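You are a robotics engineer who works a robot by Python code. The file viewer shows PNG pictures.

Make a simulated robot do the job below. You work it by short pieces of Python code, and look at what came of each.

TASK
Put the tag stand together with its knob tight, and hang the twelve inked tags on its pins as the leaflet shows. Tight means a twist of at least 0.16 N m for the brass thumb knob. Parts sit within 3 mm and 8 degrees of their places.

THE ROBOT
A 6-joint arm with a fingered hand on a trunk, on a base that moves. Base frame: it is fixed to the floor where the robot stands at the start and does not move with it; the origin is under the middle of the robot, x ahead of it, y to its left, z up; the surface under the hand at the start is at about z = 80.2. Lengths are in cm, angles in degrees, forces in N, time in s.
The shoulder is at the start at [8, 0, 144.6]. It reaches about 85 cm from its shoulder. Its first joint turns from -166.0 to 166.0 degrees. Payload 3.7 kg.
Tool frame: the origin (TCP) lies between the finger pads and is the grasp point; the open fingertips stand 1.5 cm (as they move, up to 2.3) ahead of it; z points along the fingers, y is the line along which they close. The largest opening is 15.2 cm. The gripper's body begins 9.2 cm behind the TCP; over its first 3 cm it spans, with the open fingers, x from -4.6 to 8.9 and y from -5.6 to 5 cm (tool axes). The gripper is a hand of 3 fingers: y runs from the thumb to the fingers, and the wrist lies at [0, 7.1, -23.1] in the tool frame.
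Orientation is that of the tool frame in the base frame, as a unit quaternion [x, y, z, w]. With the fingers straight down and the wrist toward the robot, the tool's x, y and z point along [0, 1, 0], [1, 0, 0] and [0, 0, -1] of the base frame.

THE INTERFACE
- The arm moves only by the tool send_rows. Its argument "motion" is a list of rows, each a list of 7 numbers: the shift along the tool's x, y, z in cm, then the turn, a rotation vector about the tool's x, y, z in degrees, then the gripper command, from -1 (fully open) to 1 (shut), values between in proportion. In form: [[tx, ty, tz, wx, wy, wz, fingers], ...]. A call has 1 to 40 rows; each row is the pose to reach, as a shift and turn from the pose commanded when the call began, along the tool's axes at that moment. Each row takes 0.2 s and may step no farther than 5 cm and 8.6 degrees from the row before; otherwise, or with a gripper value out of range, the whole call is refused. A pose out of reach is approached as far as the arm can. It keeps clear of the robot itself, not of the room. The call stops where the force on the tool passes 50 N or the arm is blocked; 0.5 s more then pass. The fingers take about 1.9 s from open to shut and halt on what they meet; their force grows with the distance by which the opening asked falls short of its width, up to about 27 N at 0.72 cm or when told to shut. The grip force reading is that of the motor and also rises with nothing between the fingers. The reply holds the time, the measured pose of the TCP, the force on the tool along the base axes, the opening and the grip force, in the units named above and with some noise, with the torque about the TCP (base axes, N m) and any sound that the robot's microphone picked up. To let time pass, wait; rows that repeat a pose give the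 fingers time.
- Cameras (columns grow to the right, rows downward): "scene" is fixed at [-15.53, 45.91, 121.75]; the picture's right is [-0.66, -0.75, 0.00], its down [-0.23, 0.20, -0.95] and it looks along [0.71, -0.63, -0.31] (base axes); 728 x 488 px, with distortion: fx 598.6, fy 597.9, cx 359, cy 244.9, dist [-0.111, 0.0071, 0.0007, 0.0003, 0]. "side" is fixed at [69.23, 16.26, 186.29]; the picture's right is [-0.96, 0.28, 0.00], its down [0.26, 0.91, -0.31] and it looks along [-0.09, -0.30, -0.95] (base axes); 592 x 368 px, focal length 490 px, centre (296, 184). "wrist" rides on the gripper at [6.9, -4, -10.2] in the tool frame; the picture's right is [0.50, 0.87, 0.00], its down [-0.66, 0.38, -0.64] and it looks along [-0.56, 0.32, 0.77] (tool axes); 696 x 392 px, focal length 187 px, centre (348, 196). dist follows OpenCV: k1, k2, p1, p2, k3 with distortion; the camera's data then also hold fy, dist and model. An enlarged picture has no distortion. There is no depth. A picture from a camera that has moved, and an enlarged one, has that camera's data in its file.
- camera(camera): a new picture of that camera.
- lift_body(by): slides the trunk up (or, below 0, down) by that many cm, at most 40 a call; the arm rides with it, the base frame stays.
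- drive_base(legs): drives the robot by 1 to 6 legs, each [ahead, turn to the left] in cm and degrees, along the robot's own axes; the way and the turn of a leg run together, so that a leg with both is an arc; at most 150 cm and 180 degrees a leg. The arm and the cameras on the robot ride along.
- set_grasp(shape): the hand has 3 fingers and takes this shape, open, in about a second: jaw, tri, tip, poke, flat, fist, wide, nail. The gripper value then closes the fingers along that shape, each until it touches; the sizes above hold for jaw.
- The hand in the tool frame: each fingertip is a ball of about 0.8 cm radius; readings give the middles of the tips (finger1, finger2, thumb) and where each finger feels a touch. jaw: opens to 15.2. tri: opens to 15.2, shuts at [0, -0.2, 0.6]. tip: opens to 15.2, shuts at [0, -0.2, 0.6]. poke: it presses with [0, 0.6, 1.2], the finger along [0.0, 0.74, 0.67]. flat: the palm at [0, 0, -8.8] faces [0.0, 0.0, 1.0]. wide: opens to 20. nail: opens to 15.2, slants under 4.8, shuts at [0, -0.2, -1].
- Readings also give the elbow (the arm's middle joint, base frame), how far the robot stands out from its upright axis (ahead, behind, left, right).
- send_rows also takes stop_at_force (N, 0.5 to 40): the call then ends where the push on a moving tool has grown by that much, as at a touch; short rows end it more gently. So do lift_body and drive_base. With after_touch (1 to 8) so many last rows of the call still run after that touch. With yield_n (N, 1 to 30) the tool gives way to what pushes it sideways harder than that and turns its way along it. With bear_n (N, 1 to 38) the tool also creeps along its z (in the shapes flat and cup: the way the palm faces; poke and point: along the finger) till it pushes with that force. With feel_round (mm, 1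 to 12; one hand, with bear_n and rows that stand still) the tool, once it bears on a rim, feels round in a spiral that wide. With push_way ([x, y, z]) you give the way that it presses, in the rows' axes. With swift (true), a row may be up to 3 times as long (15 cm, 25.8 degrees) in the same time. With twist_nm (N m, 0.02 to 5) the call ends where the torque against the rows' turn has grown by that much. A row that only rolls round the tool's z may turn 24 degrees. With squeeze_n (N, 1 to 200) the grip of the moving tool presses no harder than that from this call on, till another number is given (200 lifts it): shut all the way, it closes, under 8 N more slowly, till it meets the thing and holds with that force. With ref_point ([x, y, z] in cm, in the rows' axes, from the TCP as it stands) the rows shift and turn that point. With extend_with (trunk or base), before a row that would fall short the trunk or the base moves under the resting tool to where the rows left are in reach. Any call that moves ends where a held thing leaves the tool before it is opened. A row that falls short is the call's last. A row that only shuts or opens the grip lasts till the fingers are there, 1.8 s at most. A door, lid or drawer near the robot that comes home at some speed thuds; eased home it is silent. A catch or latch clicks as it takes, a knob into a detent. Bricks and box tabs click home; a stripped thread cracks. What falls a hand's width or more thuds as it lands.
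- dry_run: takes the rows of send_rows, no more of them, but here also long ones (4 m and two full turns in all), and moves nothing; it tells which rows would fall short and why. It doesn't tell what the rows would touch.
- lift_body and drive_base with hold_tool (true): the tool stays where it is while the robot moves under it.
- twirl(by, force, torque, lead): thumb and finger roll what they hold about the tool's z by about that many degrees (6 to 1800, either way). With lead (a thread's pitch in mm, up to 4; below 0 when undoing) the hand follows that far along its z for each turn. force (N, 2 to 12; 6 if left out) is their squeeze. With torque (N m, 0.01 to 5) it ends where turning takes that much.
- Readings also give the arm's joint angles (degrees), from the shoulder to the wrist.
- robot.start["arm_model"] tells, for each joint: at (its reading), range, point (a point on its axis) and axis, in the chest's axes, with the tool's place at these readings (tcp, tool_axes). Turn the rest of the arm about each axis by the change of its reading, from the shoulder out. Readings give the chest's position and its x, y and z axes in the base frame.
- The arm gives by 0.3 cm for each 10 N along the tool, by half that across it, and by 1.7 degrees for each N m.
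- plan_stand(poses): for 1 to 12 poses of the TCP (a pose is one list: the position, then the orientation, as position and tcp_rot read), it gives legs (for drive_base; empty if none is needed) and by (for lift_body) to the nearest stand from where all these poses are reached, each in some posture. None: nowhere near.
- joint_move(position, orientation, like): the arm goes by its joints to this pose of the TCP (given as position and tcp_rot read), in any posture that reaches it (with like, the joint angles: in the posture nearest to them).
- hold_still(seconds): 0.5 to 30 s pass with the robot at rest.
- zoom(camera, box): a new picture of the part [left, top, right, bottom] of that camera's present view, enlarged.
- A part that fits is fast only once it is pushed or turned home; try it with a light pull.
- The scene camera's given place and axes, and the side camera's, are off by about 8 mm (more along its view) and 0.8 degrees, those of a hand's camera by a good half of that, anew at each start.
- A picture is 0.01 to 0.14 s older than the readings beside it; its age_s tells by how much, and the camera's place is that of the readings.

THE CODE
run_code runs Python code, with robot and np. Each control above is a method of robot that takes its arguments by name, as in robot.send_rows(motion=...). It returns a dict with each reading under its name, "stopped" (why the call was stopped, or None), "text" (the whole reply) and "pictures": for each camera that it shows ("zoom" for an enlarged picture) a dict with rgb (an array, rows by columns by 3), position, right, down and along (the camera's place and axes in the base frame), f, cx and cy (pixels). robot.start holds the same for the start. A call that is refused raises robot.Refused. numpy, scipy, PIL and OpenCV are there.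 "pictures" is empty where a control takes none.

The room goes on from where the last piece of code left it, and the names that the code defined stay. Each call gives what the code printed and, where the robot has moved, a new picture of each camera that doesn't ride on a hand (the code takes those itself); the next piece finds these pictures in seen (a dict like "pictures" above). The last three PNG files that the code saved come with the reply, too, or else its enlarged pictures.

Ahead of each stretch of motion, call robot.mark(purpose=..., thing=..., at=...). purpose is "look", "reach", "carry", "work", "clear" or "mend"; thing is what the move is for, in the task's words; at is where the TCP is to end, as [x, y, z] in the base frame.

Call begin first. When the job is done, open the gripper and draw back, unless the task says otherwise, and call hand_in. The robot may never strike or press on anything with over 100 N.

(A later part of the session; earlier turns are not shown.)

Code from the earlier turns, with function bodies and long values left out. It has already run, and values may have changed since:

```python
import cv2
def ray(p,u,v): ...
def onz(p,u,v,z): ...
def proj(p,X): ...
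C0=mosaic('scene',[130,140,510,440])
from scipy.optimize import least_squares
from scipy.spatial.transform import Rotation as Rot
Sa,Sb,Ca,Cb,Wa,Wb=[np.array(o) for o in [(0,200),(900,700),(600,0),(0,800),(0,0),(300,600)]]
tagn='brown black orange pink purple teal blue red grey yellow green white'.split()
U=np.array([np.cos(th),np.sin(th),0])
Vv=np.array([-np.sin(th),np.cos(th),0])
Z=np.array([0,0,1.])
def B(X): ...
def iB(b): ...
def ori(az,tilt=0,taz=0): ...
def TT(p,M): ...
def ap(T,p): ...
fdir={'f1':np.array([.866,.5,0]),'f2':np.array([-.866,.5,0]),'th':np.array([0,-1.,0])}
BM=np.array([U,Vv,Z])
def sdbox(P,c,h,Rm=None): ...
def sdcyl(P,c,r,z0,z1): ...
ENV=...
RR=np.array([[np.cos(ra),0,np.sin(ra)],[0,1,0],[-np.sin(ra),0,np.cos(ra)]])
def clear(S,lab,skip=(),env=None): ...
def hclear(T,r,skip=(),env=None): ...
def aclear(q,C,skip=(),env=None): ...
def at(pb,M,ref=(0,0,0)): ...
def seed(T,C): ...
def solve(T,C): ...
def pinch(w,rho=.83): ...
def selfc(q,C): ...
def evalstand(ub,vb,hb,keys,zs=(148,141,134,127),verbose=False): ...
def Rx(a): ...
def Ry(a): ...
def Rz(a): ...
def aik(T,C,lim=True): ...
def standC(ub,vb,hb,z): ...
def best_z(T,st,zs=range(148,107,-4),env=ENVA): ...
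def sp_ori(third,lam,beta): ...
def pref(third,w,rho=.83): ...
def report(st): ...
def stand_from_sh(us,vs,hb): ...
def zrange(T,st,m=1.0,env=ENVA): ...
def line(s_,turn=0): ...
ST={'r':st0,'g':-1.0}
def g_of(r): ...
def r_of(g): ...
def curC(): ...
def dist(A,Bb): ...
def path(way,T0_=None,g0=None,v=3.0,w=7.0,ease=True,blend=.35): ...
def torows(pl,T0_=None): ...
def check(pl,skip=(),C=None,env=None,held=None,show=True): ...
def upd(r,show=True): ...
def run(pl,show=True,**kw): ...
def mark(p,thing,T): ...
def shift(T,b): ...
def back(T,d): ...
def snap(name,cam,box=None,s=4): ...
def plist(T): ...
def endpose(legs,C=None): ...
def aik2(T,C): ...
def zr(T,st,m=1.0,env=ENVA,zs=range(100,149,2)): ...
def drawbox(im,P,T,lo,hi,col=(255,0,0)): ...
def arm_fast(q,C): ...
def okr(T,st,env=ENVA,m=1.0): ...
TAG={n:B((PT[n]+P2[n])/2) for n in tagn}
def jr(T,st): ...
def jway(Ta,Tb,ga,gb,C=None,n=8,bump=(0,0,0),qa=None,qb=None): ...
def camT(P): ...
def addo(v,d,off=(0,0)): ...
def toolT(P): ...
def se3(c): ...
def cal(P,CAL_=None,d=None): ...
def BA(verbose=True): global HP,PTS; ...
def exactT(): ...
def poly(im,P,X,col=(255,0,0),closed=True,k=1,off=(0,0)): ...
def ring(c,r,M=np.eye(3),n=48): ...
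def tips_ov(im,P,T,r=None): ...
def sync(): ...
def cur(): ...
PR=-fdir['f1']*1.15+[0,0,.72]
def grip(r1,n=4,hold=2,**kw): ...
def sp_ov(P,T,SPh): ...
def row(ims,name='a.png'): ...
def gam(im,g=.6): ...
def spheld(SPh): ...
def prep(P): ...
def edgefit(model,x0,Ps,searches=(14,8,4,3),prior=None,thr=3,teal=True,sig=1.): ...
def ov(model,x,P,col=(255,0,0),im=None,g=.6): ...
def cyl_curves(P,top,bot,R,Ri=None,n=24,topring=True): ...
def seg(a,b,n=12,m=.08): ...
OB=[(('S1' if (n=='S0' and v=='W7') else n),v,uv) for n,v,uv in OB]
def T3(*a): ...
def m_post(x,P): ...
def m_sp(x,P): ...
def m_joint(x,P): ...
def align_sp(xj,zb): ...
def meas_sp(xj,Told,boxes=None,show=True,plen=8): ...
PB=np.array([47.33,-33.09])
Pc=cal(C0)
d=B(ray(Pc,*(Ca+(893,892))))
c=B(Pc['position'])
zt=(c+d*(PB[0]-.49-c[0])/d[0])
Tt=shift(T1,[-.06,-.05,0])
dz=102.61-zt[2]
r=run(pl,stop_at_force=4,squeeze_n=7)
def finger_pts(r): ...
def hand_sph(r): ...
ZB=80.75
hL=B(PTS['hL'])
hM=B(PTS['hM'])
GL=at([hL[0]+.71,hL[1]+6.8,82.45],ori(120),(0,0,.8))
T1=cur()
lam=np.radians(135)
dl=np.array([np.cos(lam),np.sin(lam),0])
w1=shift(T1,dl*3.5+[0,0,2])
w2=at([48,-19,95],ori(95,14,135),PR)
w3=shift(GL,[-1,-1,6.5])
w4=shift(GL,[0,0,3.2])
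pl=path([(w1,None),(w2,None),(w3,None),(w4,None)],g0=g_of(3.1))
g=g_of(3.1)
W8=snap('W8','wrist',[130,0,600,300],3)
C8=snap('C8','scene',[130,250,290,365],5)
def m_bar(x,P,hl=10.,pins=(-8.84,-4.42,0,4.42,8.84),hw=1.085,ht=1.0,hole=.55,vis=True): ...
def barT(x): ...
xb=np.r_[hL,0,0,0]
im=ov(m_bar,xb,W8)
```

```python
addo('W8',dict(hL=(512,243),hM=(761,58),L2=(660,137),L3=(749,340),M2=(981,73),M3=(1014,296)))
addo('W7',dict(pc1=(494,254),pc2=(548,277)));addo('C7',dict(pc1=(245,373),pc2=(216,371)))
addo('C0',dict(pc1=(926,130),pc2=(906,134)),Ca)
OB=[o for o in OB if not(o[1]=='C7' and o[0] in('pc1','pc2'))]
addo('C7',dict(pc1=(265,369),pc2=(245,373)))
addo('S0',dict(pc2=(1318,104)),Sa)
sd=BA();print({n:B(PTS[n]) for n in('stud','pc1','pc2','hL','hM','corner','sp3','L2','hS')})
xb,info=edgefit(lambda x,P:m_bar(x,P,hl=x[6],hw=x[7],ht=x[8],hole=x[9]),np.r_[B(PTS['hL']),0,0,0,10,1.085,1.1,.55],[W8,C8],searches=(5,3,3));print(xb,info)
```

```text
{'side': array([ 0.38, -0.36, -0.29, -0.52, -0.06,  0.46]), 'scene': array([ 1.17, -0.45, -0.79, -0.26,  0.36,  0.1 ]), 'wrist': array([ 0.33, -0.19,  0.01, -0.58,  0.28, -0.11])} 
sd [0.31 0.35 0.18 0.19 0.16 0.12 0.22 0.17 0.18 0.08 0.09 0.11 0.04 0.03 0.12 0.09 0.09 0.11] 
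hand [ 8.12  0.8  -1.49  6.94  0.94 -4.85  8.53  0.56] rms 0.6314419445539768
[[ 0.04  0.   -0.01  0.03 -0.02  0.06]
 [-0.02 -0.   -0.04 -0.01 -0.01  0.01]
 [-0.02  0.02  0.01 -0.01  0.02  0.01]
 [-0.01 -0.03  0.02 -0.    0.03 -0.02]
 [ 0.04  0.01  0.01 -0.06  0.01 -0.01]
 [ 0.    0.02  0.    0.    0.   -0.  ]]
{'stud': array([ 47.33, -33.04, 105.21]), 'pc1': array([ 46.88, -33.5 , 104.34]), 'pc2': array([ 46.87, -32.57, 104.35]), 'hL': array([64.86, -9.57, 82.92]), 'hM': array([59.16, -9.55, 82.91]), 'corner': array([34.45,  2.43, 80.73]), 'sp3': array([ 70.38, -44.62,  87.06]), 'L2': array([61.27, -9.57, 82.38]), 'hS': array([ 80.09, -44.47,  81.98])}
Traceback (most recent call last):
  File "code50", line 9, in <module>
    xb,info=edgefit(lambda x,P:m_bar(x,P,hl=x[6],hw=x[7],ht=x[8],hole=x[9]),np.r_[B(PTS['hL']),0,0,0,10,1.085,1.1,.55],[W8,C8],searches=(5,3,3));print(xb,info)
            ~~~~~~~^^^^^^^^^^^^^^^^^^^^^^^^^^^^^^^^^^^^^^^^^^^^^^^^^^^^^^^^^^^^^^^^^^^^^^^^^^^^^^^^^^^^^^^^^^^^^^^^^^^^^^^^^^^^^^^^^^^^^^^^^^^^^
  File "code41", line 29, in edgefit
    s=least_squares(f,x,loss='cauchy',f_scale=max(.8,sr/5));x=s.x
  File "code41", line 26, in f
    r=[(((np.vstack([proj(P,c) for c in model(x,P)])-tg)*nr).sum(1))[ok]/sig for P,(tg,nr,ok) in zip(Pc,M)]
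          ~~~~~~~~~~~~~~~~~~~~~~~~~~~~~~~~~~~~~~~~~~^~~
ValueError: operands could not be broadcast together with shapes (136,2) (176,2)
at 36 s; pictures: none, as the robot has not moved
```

```python
def m_bar(x,P,hl=10.,hw=1.085,ht=1.1,hole=.55):
    T=barT(x);out=[]
    if 'bc' not in P:P['bc']=ap(np.linalg.inv(T),P['position'])
    c=P['bc']
    def S(a,b,n):return ap(T,seg(np.array(a,float),np.array(b,float),n,.06))
    for sx in(-1,1):
        out.append(S([sx*hw,-hl,0],[sx*hw,hl,0],40))
        if c[0]*sx>2.3:out.append(S([sx*hw,-hl,-ht],[sx*hw,hl,-ht],40))
        out.append(S([-hw,sx*hl,0],[hw,sx*hl,0],8))
        if c[1]*sx>11:out.append(S([-hw,sx*hl,-ht],[hw,sx*hl,-ht],8))
        out+=[S([sx*hole,-hole,0],[sx*hole,hole,0],10),S([-hole,sx*hole,0],[hole,sx*hole,0],10)]
    return out
xb,info=edgefit(lambda x,P:m_bar(x,P,hl=x[6],hw=x[7],ht=x[8],hole=x[9]),np.r_[B(PTS['hL']),0,0,0,10,1.085,1.1,.55],[W8,C8],searches=(5,3,3));print(xb,info)
hL=xb[:3]
GL=at([hL[0]+.71,hL[1]+6.8,hL[2]-.5],ori(120),(0,0,.8))
run(path([(GL,None)],v=1.2))
r=grip(1.8,n=5,squeeze_n=15)
W9=snap('W9','wrist',[200,0,450,260],3);C9=snap('C9','scene',[130,270,290,365],5)
xb2,info=edgefit(m_bar,xb[:6],[W9,C9],searches=(10,5,3,3));print(xb2,info)
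row([ov(m_bar,xb2,W9),ov(m_bar,xb2,C9)])
```

```text
[64.9  -9.58 82.88 -0.04 -0.41 -0.14 10.09  1.1   0.96  0.54] (245, 259, 0.39)
t 37.6 B [65.38 -2.65 83.29] F [-0.18 -0.68 -0.2 ] open 4.55 gf 0.0 q [-23.6, 41.4, 0.0, 28.2, -43.2, -60.6, -92.8] zc 142.0 ["joints allow a turn about the tool's z of: [0.0, -50.0]", 'stops so far: 1']
t 39.6 B [65.33 -2.67 83.29] F [ 0.1  -0.03 -0.3 ] open 3.44 gf 15.1 q [-23.7, 41.4, 0.0, 28.3, -43.1, -60.7, -92.9] zc 142.0 ['mean force: [0.03, 0.01, 0.08]', 'touch: [[1.58, 0.9, 0.38], [-0.99, 1.02, 0.28], [0.4, -1.45, 0.19]]', "joints allow a turn about the tool's z of: [0.0, -50.0]", 'stops so far: 1']
  tips [[2.1, 1.14, 0.53], [-1.3, 0.73, 0.12], [0.01, -1.7, 0.21]] r [2.39 1.49 1.7 ]
[64.77 -9.5  83.04  0.45 -6.    1.08] (173, 197, 0.65)
at 40 s; pictures: scene, side, a.png
```

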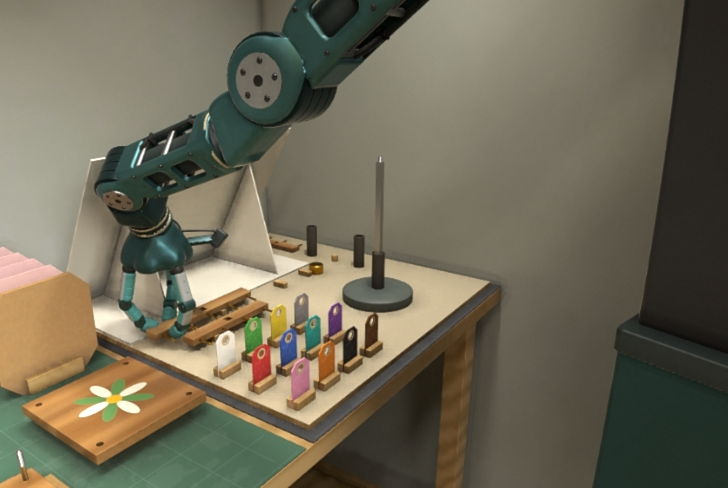

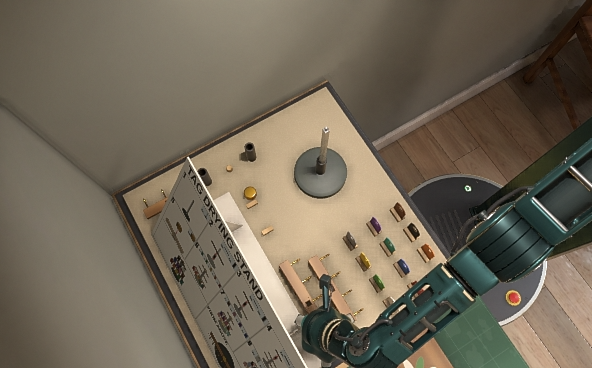

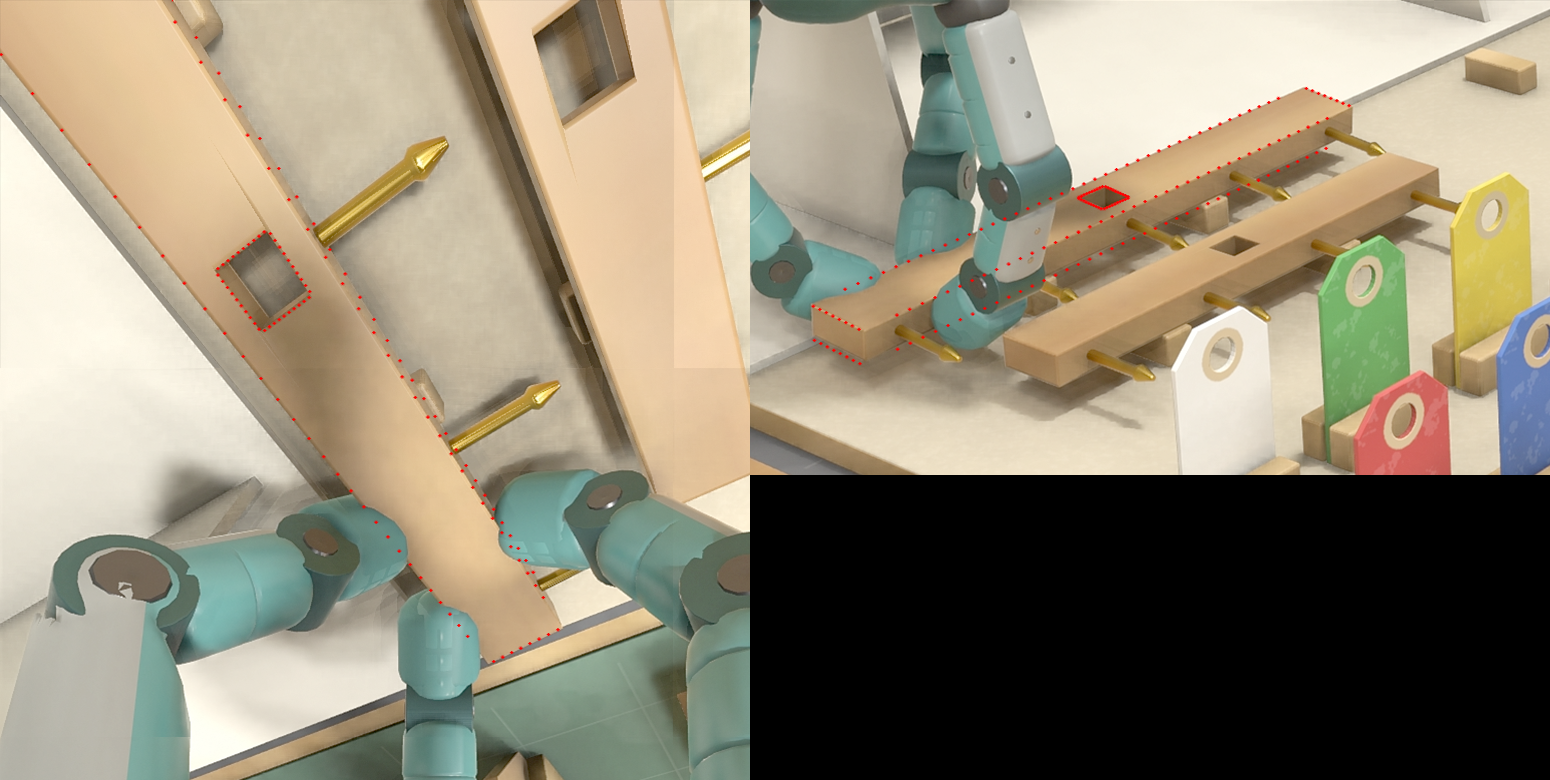

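```python
mark('mend','long bar',shift(cur(),[-.1,0,-.5]))
T1=cur();g=g_of(2.9)
GL=at([64.83+.45,-9.54+6.8,82.88-.5],ori(120),(0,0,.35))
run([(T1,g),(T1,g),(GL,g),(GL,g)])
print(B(cur()[:3,3]-GL[:3,3]))
r=grip(1.5,n=5,squeeze_n=12)
W9=snap('W9','wrist',[200,0,450,260],3);C9=snap('C9','scene',[130,270,290,365],5)
def m_bar(x,P,hl=10.07,hw=1.095,ht=1.0,hole=.54,_f=m_bar): return _f(x,P,hl,hw,ht,hole)
xb2,info=edgefit(m_bar,np.r_[64.83,-9.54,82.92,0,-2,0],[W9,C9],searches=(14,8,5,3,3));print(xb2,info)
row([ov(m_bar,xb2,W9),ov(m_bar,xb2,C9)])
```

```text
t 41.3 B [65.24 -2.67 82.81] F [-1.61 -0.6   0.4 ] open 4.18 gf 0.1 q [-23.5, 43.3, 0.0, 23.0, -44.5, -58.2, -90.2] zc 142.01 ['touch: [-, -, [0.02, -3.01, 1.06]]', "joints allow a turn about the tool's z of: [0.0, -50.0]", 'stops so far: 1']
[-0.11 -0.12  0.04]
t 43.4 B [65.26 -2.65 82.76] F [0.13 0.48 0.  ] open 3.45 gf 11.6 q [-23.5, 43.3, 0.0, 23.0, -44.5, -58.1, -90.2] zc 142.0 ['mean force: [0.0, 0.13, 0.57]', 'touch: [[1.55, 0.85, 0.49], [-1.08, 1.19, 0.29], [0.54, -1.7, 0.34]]', "joints allow a turn about the tool's z of: [0.0, -50.0]", 'stops so far: 1']
  tips [[2.11, 1.29, 0.49], [-1.58, 0.89, 0.27], [0.0, -2.09, 0.37]] r [2.47 1.81 2.09]
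[64.8  -9.56 82.95  0.05 -3.93  1.1 ] (209, 213, 0.49)
at 43 s; pictures: scene, side, a.png
```

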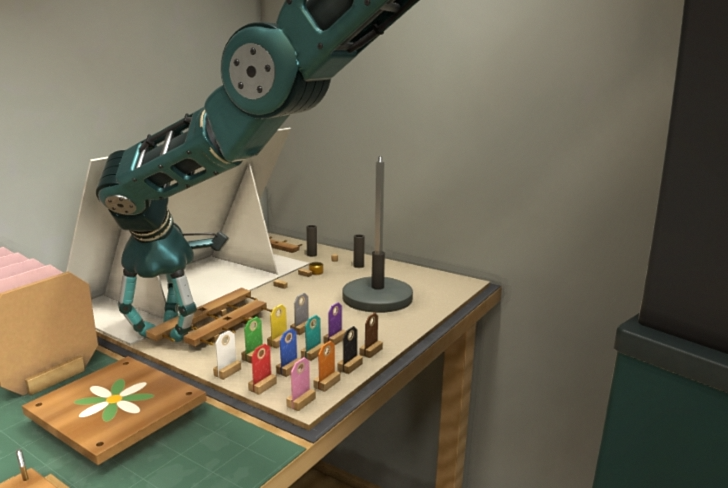

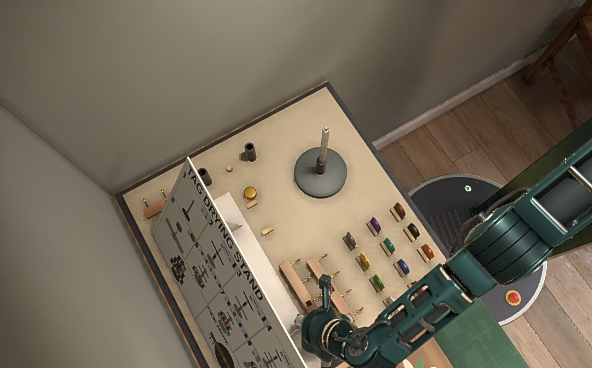

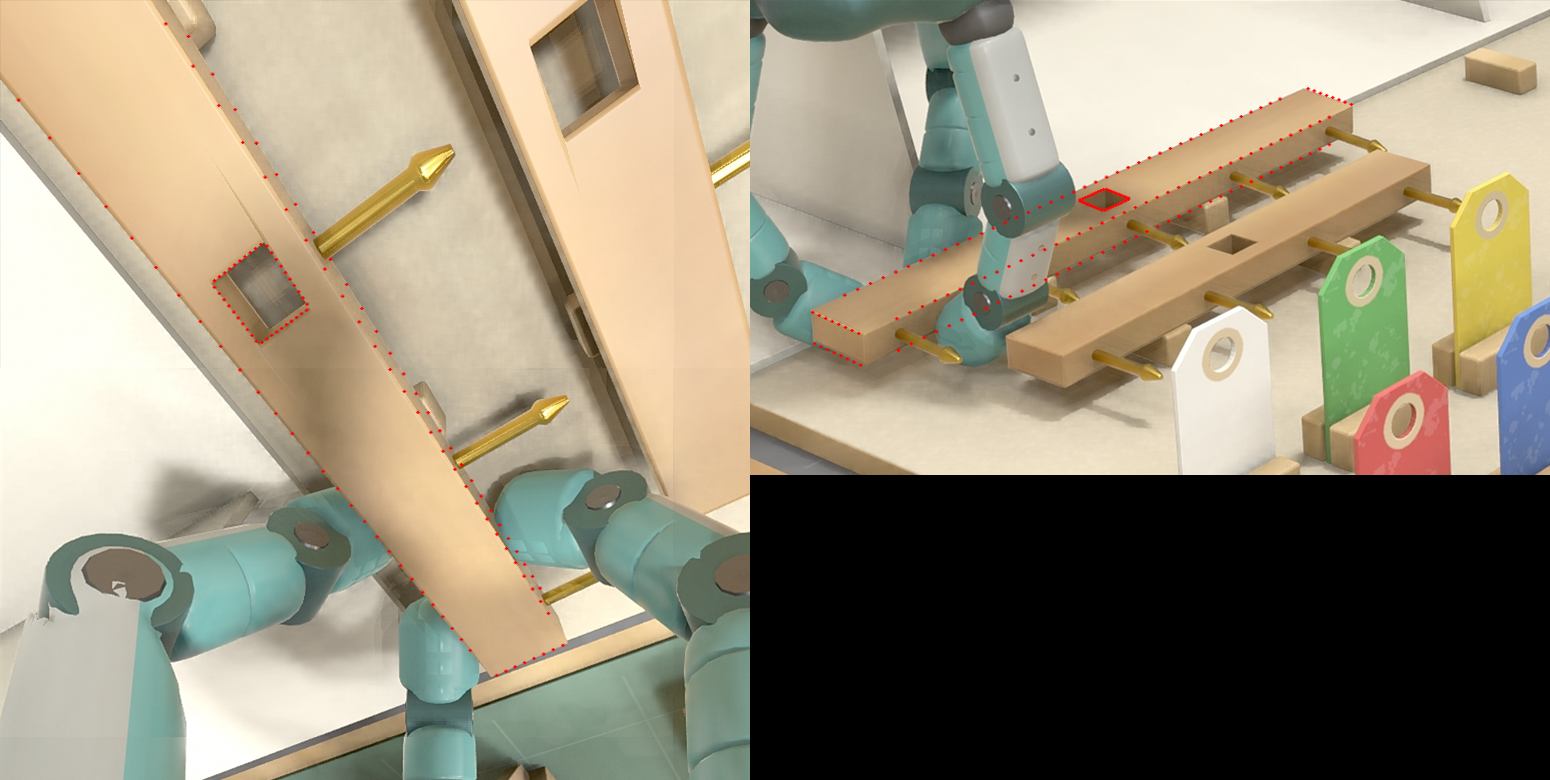

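```python
def barheld(Hb,hl,pins):
    P=[[0,y,-.5,.9] for y in np.linspace(-hl+.5,hl-.5,9) if abs(y)>1.5]+[[-3.3,y,-.5,.3] for y in pins]
    P=np.array(P);P[:,:3]=ap(Hb,P[:,:3]);return P
T1=cur();Hb=np.linalg.inv(T1)@barT(xb2)
PB=np.array([47.35,-33.04])
Ttop=barT([*PB,107.1,0,0,0])@np.linalg.inv(Hb)
w1=shift(T1,[0,0,4]);w2=barT([56,-24,107.3,0,0,0])@np.linalg.inv(Hb)
pl=path([(w1,None),(w2,None),(Ttop,None)],v=2.5)
o,bad=check(pl,skip=['barL'],held=barheld(Hb,10,(-8.8,-4.4,0,4.4,8.8)));print(aik(Ttop,curC(),False))
if not bad:
    mark('carry','long bar',shift(Ttop,[0,0,-17.1]))
    run(pl);print(ST['r']['fingertips'])
    Wa_=snap('W10','wrist',[200,0,450,260],4);Ca_=snap('C10','scene',[320,120,440,200],6);Sa_=snap('S10','side',[270,60,380,190],6)
    Tb=cur()@Hb;x0=np.r_[B(Tb[:3,3]),np.degrees(Rot.from_matrix(BM@Tb[:3,:3]).as_rotvec())];print(x0)
    def m_bp(x,P,hl=10.07):
        cs=m_bar(x[:6],P,hl)+m_post(x[6:11],P)
        o={'wrist':x[11:14],'side':x[14:17],'scene':np.zeros(3)}[P['cam']]
        return [c+o for c in cs]
    x0=np.r_[x0,*PB,104.33,0,.49,np.zeros(6)]
    row([ov(m_bp,x0,Wa_),np.vstack([ov(m_bp,x0,Ca_)[:,:660],ov(m_bp,x0,Sa_)])])
```

```text
rows 19 unreach [] clear [(0.9, 'post', 'held', 17), (1.08, 'barM', 'held', 0), (1.35, 'leafbase', 'th', 0), (1.49, 'table', 'th', 0), (1.84, 'barM', 'f1', 0)]
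  qmin [ -23.   24.   33.  -42. -108. -161.] qmax [ 12.  40. 117. -24. -63. -95.] maxstep [ 3.  4. 13.  3.  7.  7.]
[  11.67   23.78  116.51  -23.6  -107.16 -161.05]
t 47.6 B [ 47.74 -26.38 106.81] F [ 0.07  1.02 -0.2 ] open 3.42 gf 12.5 q [11.9, 23.5, 0.0, 116.9, -23.7, -107.3, -161.0] zc 142.0 ['touch: [[1.64, 0.85, 0.47], [-0.97, 1.1, 0.28], [0.5, -1.6, 0.44]]', "joints allow a turn about the tool's z of: [30.0, -10.0]", 'stops so far: 1']
[[2.11, 1.29, 0.49], [-1.49, 0.85, 0.2], [0.04, -1.91, 0.32]]
[ 47.2  -33.11 107.08   0.06  -0.06  -0.3 ]
at 48 s; pictures: scene, side, a.png
```

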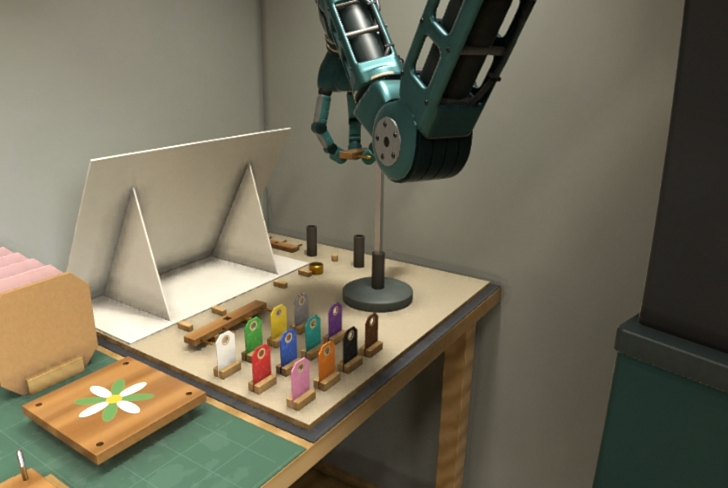

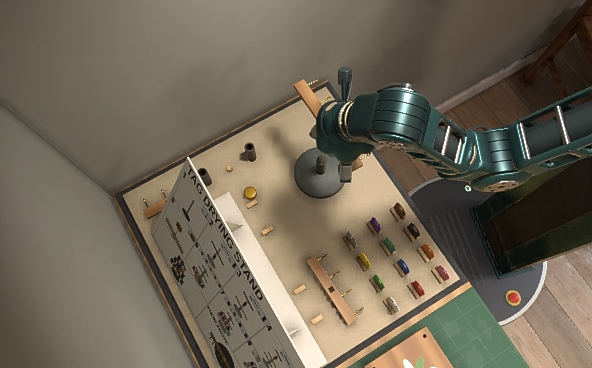

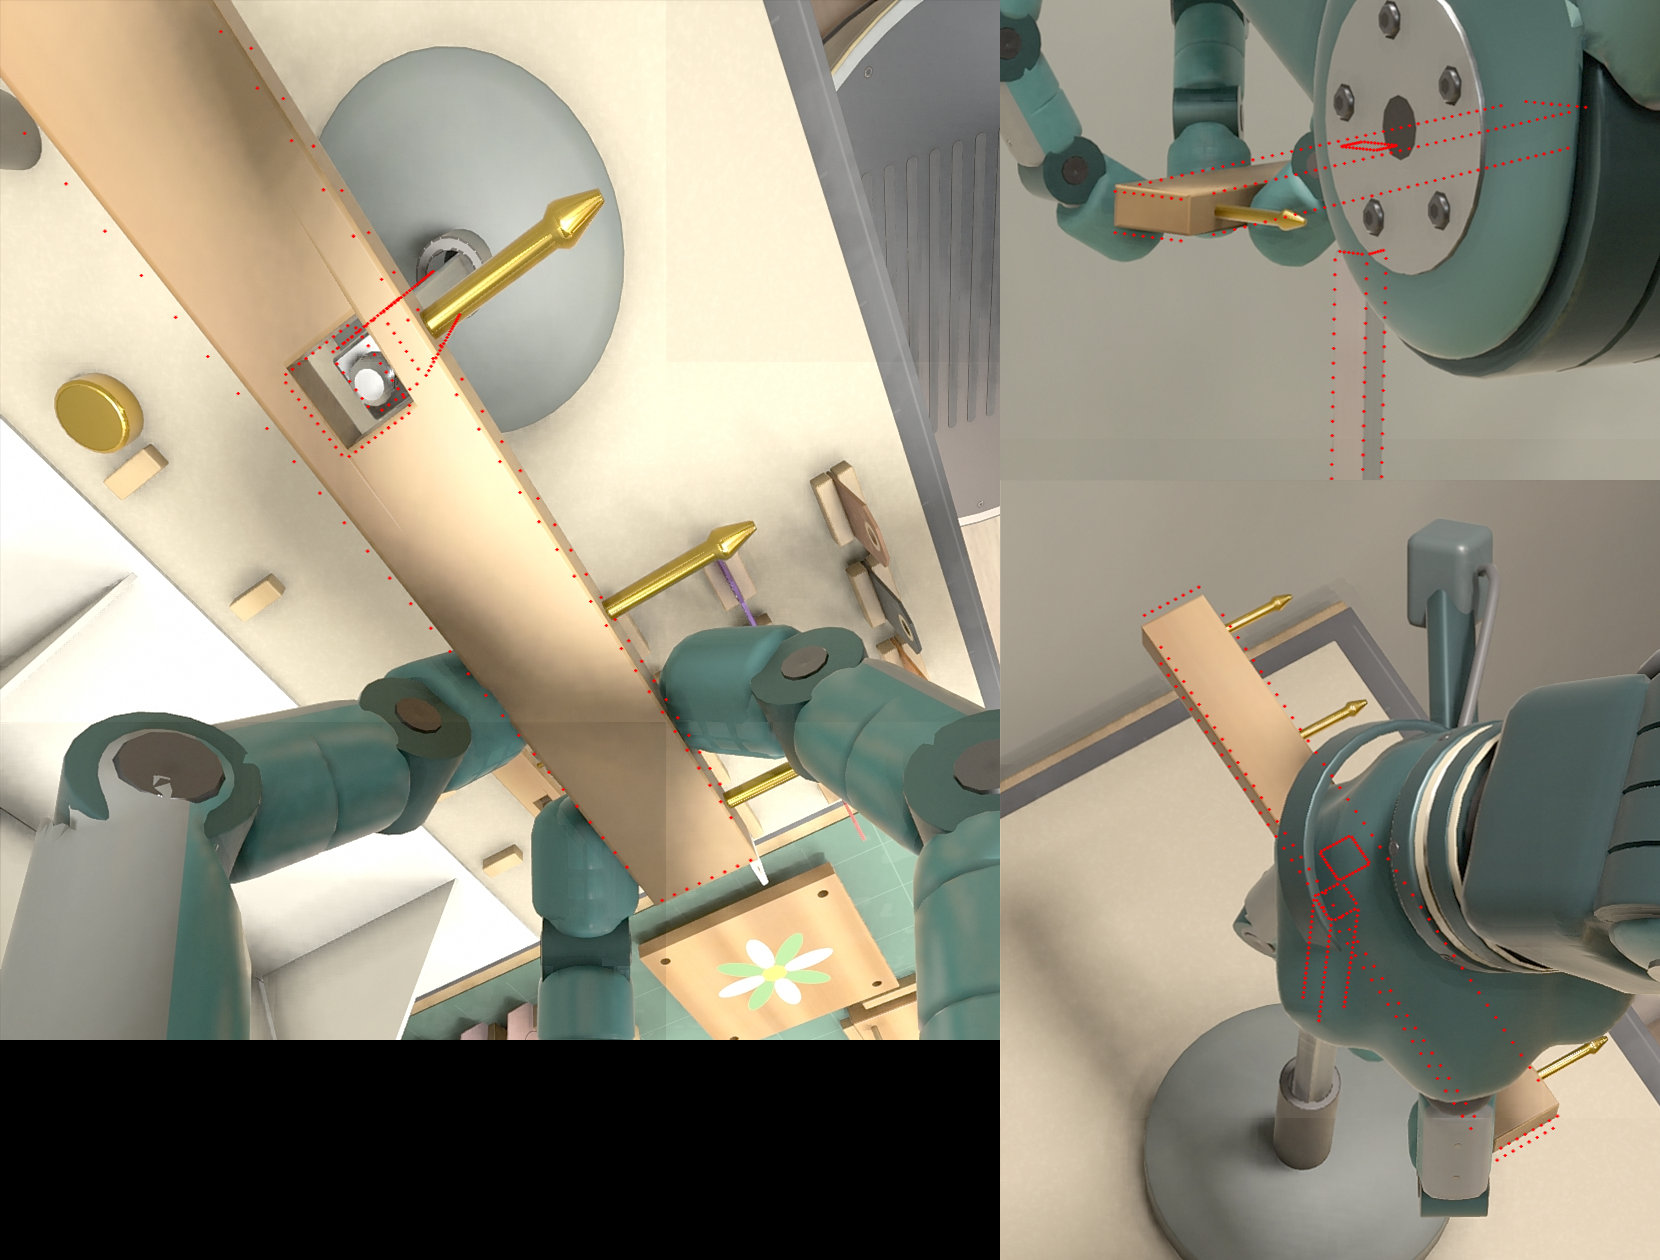

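```python
def ptfit(x0,items,Tf=None,prior=None):
    Tf=Tf or barT
    Pc={id(P):cal(P) for P,_,_ in items}
    def f(x):
        r=[proj(Pc[id(P)],ap(Tf(x),X))-np.array(uv) for P,X,uv in items]
        if prior is not None:r.append((x-x0)/np.array(prior))
        return np.concatenate(r)
    s=least_squares(f,x0,loss='soft_l1');return s.x,np.round(s.fun[:2*len(items)],0)
h=.54
items=[(Wa_,[h,-h,0],(288,368)),(Wa_,[-h,-h,0],(360,316)),(Wa_,[-h,h,0],(414,402)),(Wa_,[h,h,0],(347,450)),(Wa_,[-3.62,0,-.5],(602,194)),(Wa_,[-3.62,4.42,-.5],(756,524)),
(Ca_,[1.095,10.07,0],(115,185)),(Ca_,[-1.095,10.07,0],(188,196)),(Ca_,[-3.62,8.84,-.5],(305,223)),
(Sa_,[1.095,-10.07,0],(142,148)),(Sa_,[-1.095,-10.07,0],(200,115)),(Sa_,[-3.62,-8.84,-.5],(292,117)),(Sa_,[-3.62,-4.42,-.5],(367,223)),(Sa_,[-3.62,8.84,-.5],(607,560))]
x1,rs=ptfit(x0[:6],items);print(x1,rs)
print('stud from wrist',B(onz(cal(Wa_),369,384,105.21)),'corner',B(onz(cal(Wa_),333,357,104.34)))
for P in(Wa_,Ca_,Sa_):P.pop('bc',None)
Ca_['mask']=lambda x,y:(x<310)|(y>340)
xe,info=edgefit(m_bar,x1,[Wa_,Ca_,Sa_],searches=(5,3,3));print(xe,info)
row([ov(m_bar,xe,Wa_)[100:950,100:850]])
```

```text
[ 47.17 -33.14 106.81   2.2   -0.33  -0.11] [-1.  1. -4. -2.  1. -1.  2.  0.  0.  0. -0. -1. -2.  1.  0. -1. -0. -1. -2. -1.  1.  0. -1.  0.  0.  0.  3.  2.]
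stud from wrist [ 47.39 -32.96 105.21] corner [ 47.82 -33.47 104.34]
[ 47.16 -33.16 106.87   2.11  -0.66  -0.37] (164, 168, 0.39)
at 48 s; pictures: a.png
```

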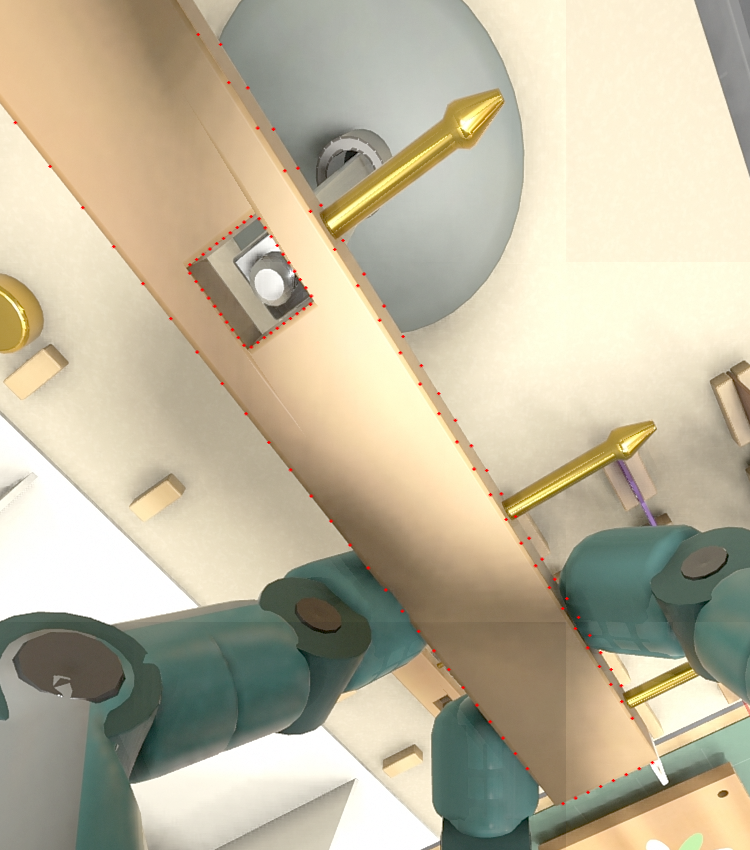

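```python
def barx(Tb): return np.r_[B(Tb[:3,3]),np.degrees(Rot.from_matrix(BM@Tb[:3,:3]).as_rotvec())]
T1=cur();Hb=np.linalg.inv(T1)@barT(xe);PBw=np.array([47.37,-33.0])
Tt=barT([*PBw,105.62,0,0,0])@np.linalg.inv(Hb)
g=ST['g']
run([(shift(Tt,[0,0,d]),g) for d in(1.1,.7,.3,0,0)])
def m_ptop(x,P):
    c=iB([x[0],x[1],104.34]);a=np.radians(x[2]);e1=np.cos(a)*U+np.sin(a)*Vv;e2=np.cross(Z,e1)
    K=[c+.485*(i*e1+j*e2) for i,j in((1,1),(-1,1),(-1,-1),(1,-1))]
    return [seg(K[i],K[(i+1)%4],10,.1) for i in range(4)]+[ring(c+Z*.87,.17,n=16)]
def meas_bar(Hb,hl=10.07,wbox=[220,0,440,240],zbox=None):
    x0=barx(cur()@Hb)
    W=snap('Wx','wrist',wbox,4);C=snap('Cx','scene',[320,120,440,200],6);S=snap('Sx','side',[270,60,380,190],6);C['mask']=lambda x,y:(x<310)
    x,info=edgefit(lambda x,P:m_bar(x,P,hl),x0,[W,C,S],searches=(8,5,3,3),prior=[.3]*3+[3]*3);print('pred',x0,'\nfit ',x,info)
    c=proj(cal(W),iB([x[0],x[1],x[2]-.5]))/4+wbox[:2]
    Zm=snap('Wz','wrist',[int(c[0])-30,int(c[1])-30,int(c[0])+30,int(c[1])+30],6)
    Zb=dict(Zm);k=2.5;Zb['rgb']=cv2.resize(Zm['rgb'],None,fx=k,fy=k,interpolation=cv2.INTER_CUBIC);Zb['f']*=k;Zb['cx']=(Zb['cx']+.5)*k-.5;Zb['cy']=(Zb['cy']+.5)*k-.5
    im=ov(lambda x,P:m_bar(x,P,hl),x,Zb,g=.8);im=ov(m_ptop,[*PBw,0],Zb,(0,0,255),im)
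    row([im,ov(lambda x,P:m_bar(x,P,hl),x,W)[::2,::2]])
    return x,Zb
xe,Zb=meas_bar(Hb)
```

```text
t 48.7 B [ 48.09 -26.18 105.4 ] F [-0.41  0.01 -0.3 ] open 3.42 gf 11.6 q [9.9, 21.5, 0.0, 115.6, -26.1, -103.8, -160.1] zc 142.0 ['touch: [[1.61, 0.91, 0.5], [-1.01, 1.16, 0.3], [0.43, -1.59, 0.38]]', "joints allow a turn about the tool's z of: [30.0, -10.0]", 'stops so far: 1']
pred [ 47.35 -32.84 105.59   0.01   0.03   0.02] 
fit  [ 47.37 -32.84 105.53   0.81  -0.07   0.25] (154, 160, 0.51)
at 49 s; pictures: scene, side, a.png
```

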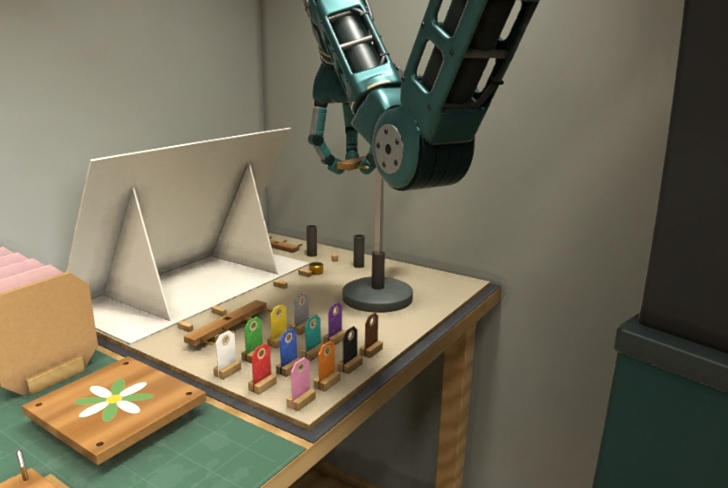

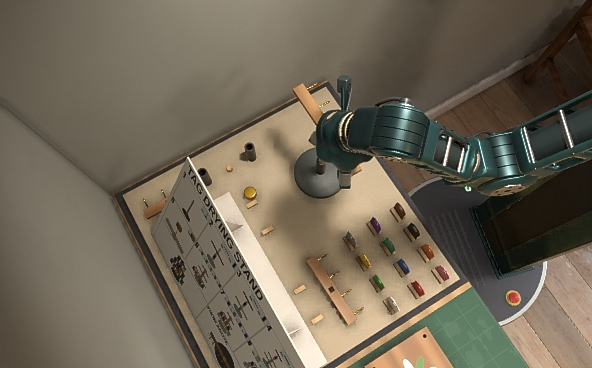

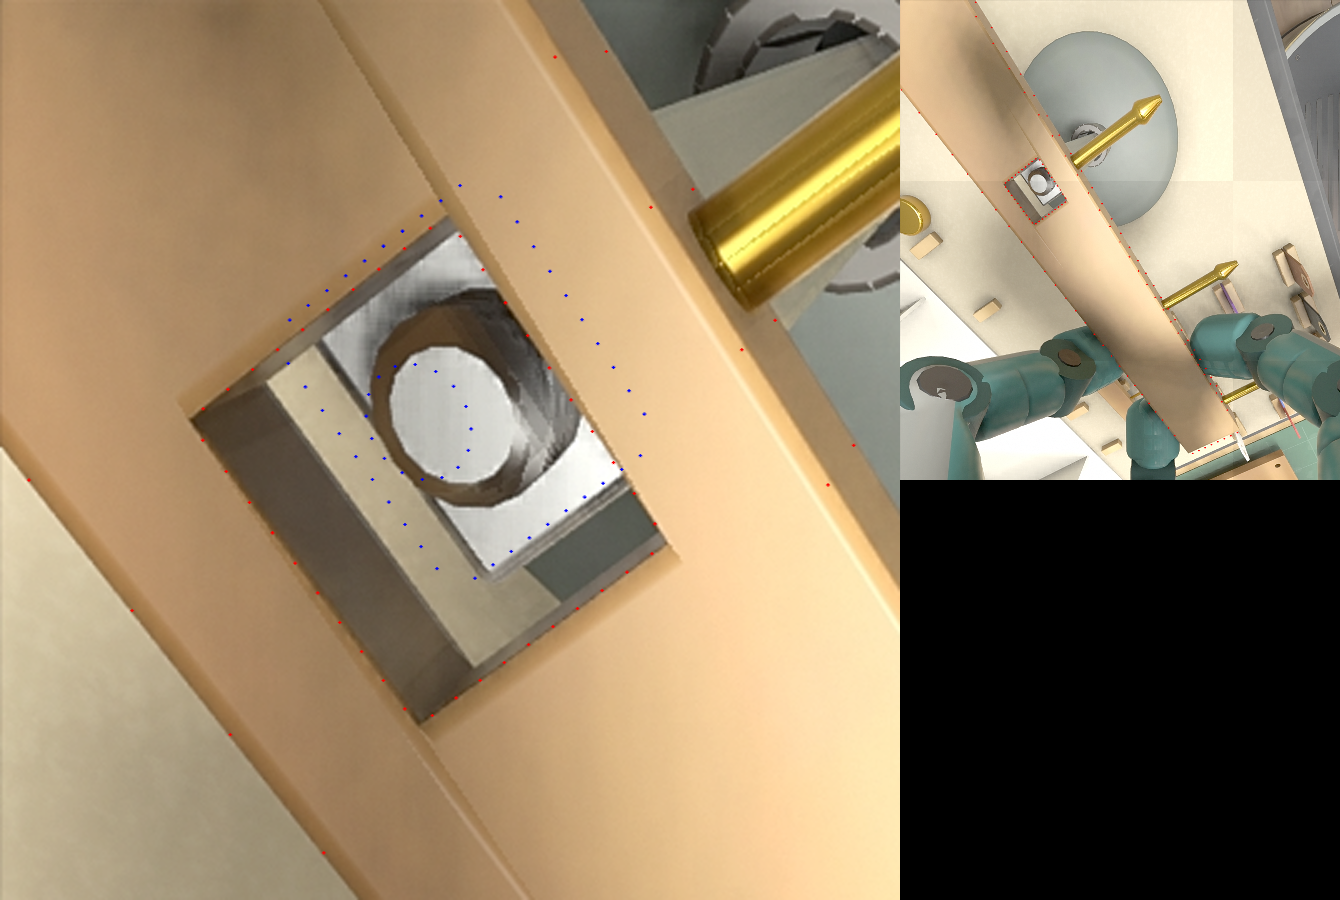

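```python
Pz=cal(Zb)
st_=B(onz(Pz,452,415,105.21));pc=B(onz(Pz,488,573,104.34))-[.47,.47,0]
hb=[B(onz(Pz,*uv,xe[2]-1.0)) for uv in((268,383),(474,668))];ht_=[B(onz(Pz,*uv,xe[2]-.04)) for uv in((192,420),(420,723),(665,545),(449,214))]
print(st_,pc,hb,np.mean(ht_,0),ht_)
```

```text
[ 47.26 -32.96 105.21] [ 47.24 -32.97 104.34] [array([ 47.91, -33.37, 104.53]), array([ 47.91, -32.29, 104.53])] [ 47.38 -32.84 105.49] [array([ 47.91, -33.38, 105.49]), array([ 47.91, -32.3 , 105.49]), array([ 46.85, -32.3 , 105.49]), array([ 46.83, -33.38, 105.49])]
at 49 s; pictures: none, as the robot has not moved
```

```python
T1=cur();Hb=np.linalg.inv(T1)@barT(xe)
Tt=barT([xe[0]-.09,xe[1]-.09,105.5,-.5,0,0])@np.linalg.inv(Hb)
run([(Tt,ST['g'])]*2)
def hole_post(xe,Zb,guess=None):
    # post from its stud top (bright disc) in the same picture
    P=cal(Zb);im=Zb['rgb'].astype(float);c=proj(P,iB([*(guess if guess is not None else xe[:2]),105.21]))
    g=im.min(2);yy,xx=np.mgrid[:g.shape[0],:g.shape[1]]
    sat=(im.max(2)-im.min(2))/(im.max(2)+1)
    m=((g>150)&(sat<.15)).astype(np.uint8);m=cv2.morphologyEx(m,cv2.MORPH_OPEN,np.ones((7,7),np.uint8))
    n,lb,stt,ce=cv2.connectedComponentsWithStats(m)
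    ks=[k for k in range(1,n) if stt[k,4]>3000 and stt[k,4]/(stt[k,2]*stt[k,3])>.68]
    if not ks:print('no stud found');return None
    k=min(ks,key=lambda k:np.linalg.norm(ce[k]-c));s_=B(onz(P,*ce[k],105.21))
    hb=B(ap(barT(xe),[0,0,-1.0]))
    print('stud px',ce[k].round(),stt[k,4],'stud',s_[:2],'hole bottom',hb,'offset',hb[:2]-s_[:2]);return hb[:2]-s_[:2]
xe,Zb=meas_bar(Hb);off=hole_post(xe,Zb)
```

```text
t 49.2 B [ 47.99 -26.24 104.97] F [ 0.89 -0.14 -0.2 ] open 3.42 gf 12.5 q [9.2, 20.8, 0.0, 115.7, -27.5, -102.8, -160.1] zc 142.0 ['touch: [[1.64, 1.0, 0.57], [-1.02, 1.11, 0.34], [0.52, -1.57, 0.37]]', "joints allow a turn about the tool's z of: [40.0, -10.0]", 'stops so far: 1']
pred [ 47.2  -32.89 105.44  -0.57   0.37   0.32] 
fit  [ 47.2  -32.9  105.43  -0.12   0.05   0.42] (157, 167, 0.56)
no stud found
at 49 s; pictures: scene, side, a.png
```

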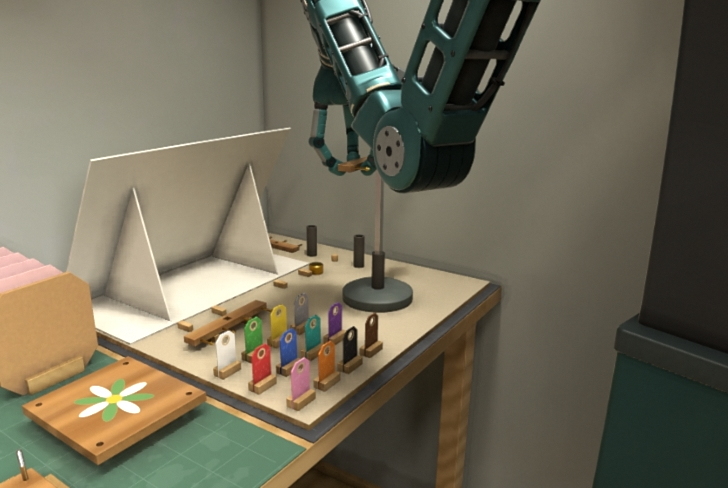

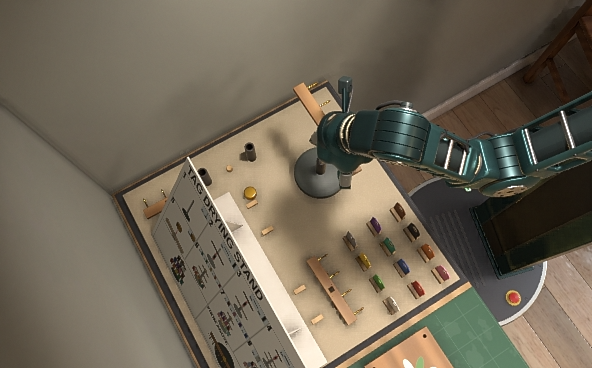

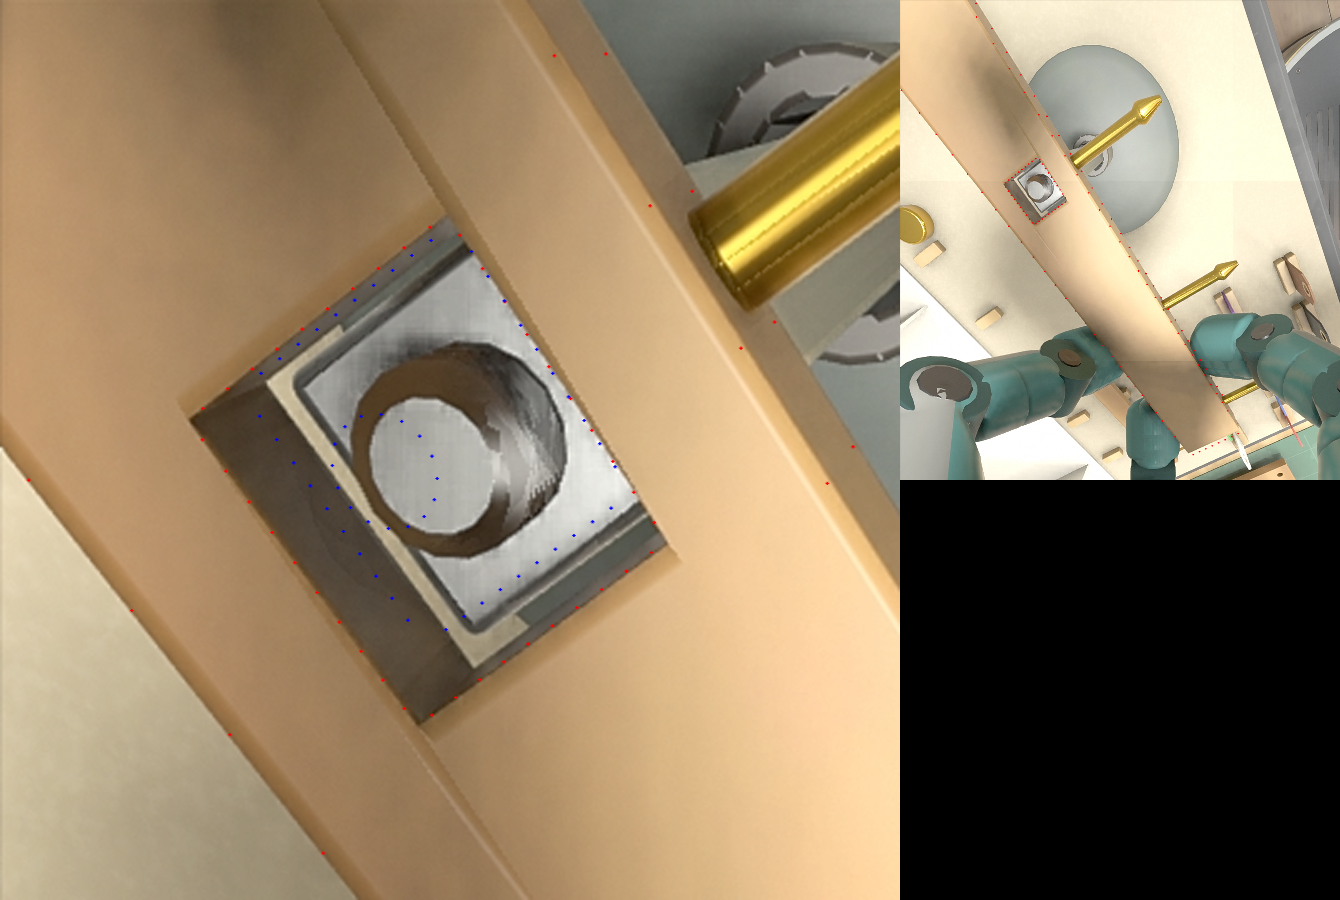

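```python
T1=cur();g=ST['g'];dz=xe[2]-90.05
ds=[.2,.4,.7,1.1,1.6]+list(np.arange(2.6,dz-.7,1.0))+[dz-.5,dz-.25,dz-.1,dz,dz+.1]
pl=[(shift(T1,[0,0,-d]),g) for d in ds];check(pl,skip=['barL'])
r=run(pl,stop_at_force=3)
print(B(cur()[:3,3]-T1[:3,3]),dz,r['fingertips'])
Hb=np.linalg.inv(T1)@barT(xe)
W=snap('Wx','wrist',[220,0,440,240],3);C=snap('Cx','scene',[320,220,440,320],6)
x,info=edgefit(m_bar,barx(cur()@Hb),[W,C],searches=(8,5,3,3),prior=[.3]*3+[3]*3);print(x,info)
row([ov(m_bar,x,W),ov(m_bar,x,C)])
```

```text
rows 23 unreach [] clear [(0.4, 'post', 'cam', 14), (2.65, 'post', 'th', 7), (2.97, 'spP', 'th', 22), (5.06, 'base', 'th', 22), (6.66, 'grey', 'f2', 16)]
  qmin [   9.   11.   94.  -28. -102. -160.] qmax [   9.   21.  116.  -27.  -75. -146.] maxstep [0. 1. 2. 0. 2. 1.]
t 56.9 B [ 48.09 -26.27  89.53] F [-0.08  1.99  0.5 ] open 3.41 gf 11.8 q [9.3, 10.9, 0.0, 93.9, -27.9, -74.5, -145.6] zc 142.0 ['touch: [[1.59, 0.9, 0.51], [-1.03, 1.06, 0.37], [0.48, -1.59, 0.39]]', "joints allow a turn about the tool's z of: [80.0, -20.0]", 'stops so far: 1']
[  0.14  -0.24 -15.43] 15.381438346733574 [[2.11, 1.29, 0.49], [-1.49, 0.85, 0.2], [0.04, -1.91, 0.32]]
[ 47.27 -33.11  90.16  -2.12   0.02  -0.23] (143, 152, 0.54)
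at 57 s; pictures: scene, side, a.png
```

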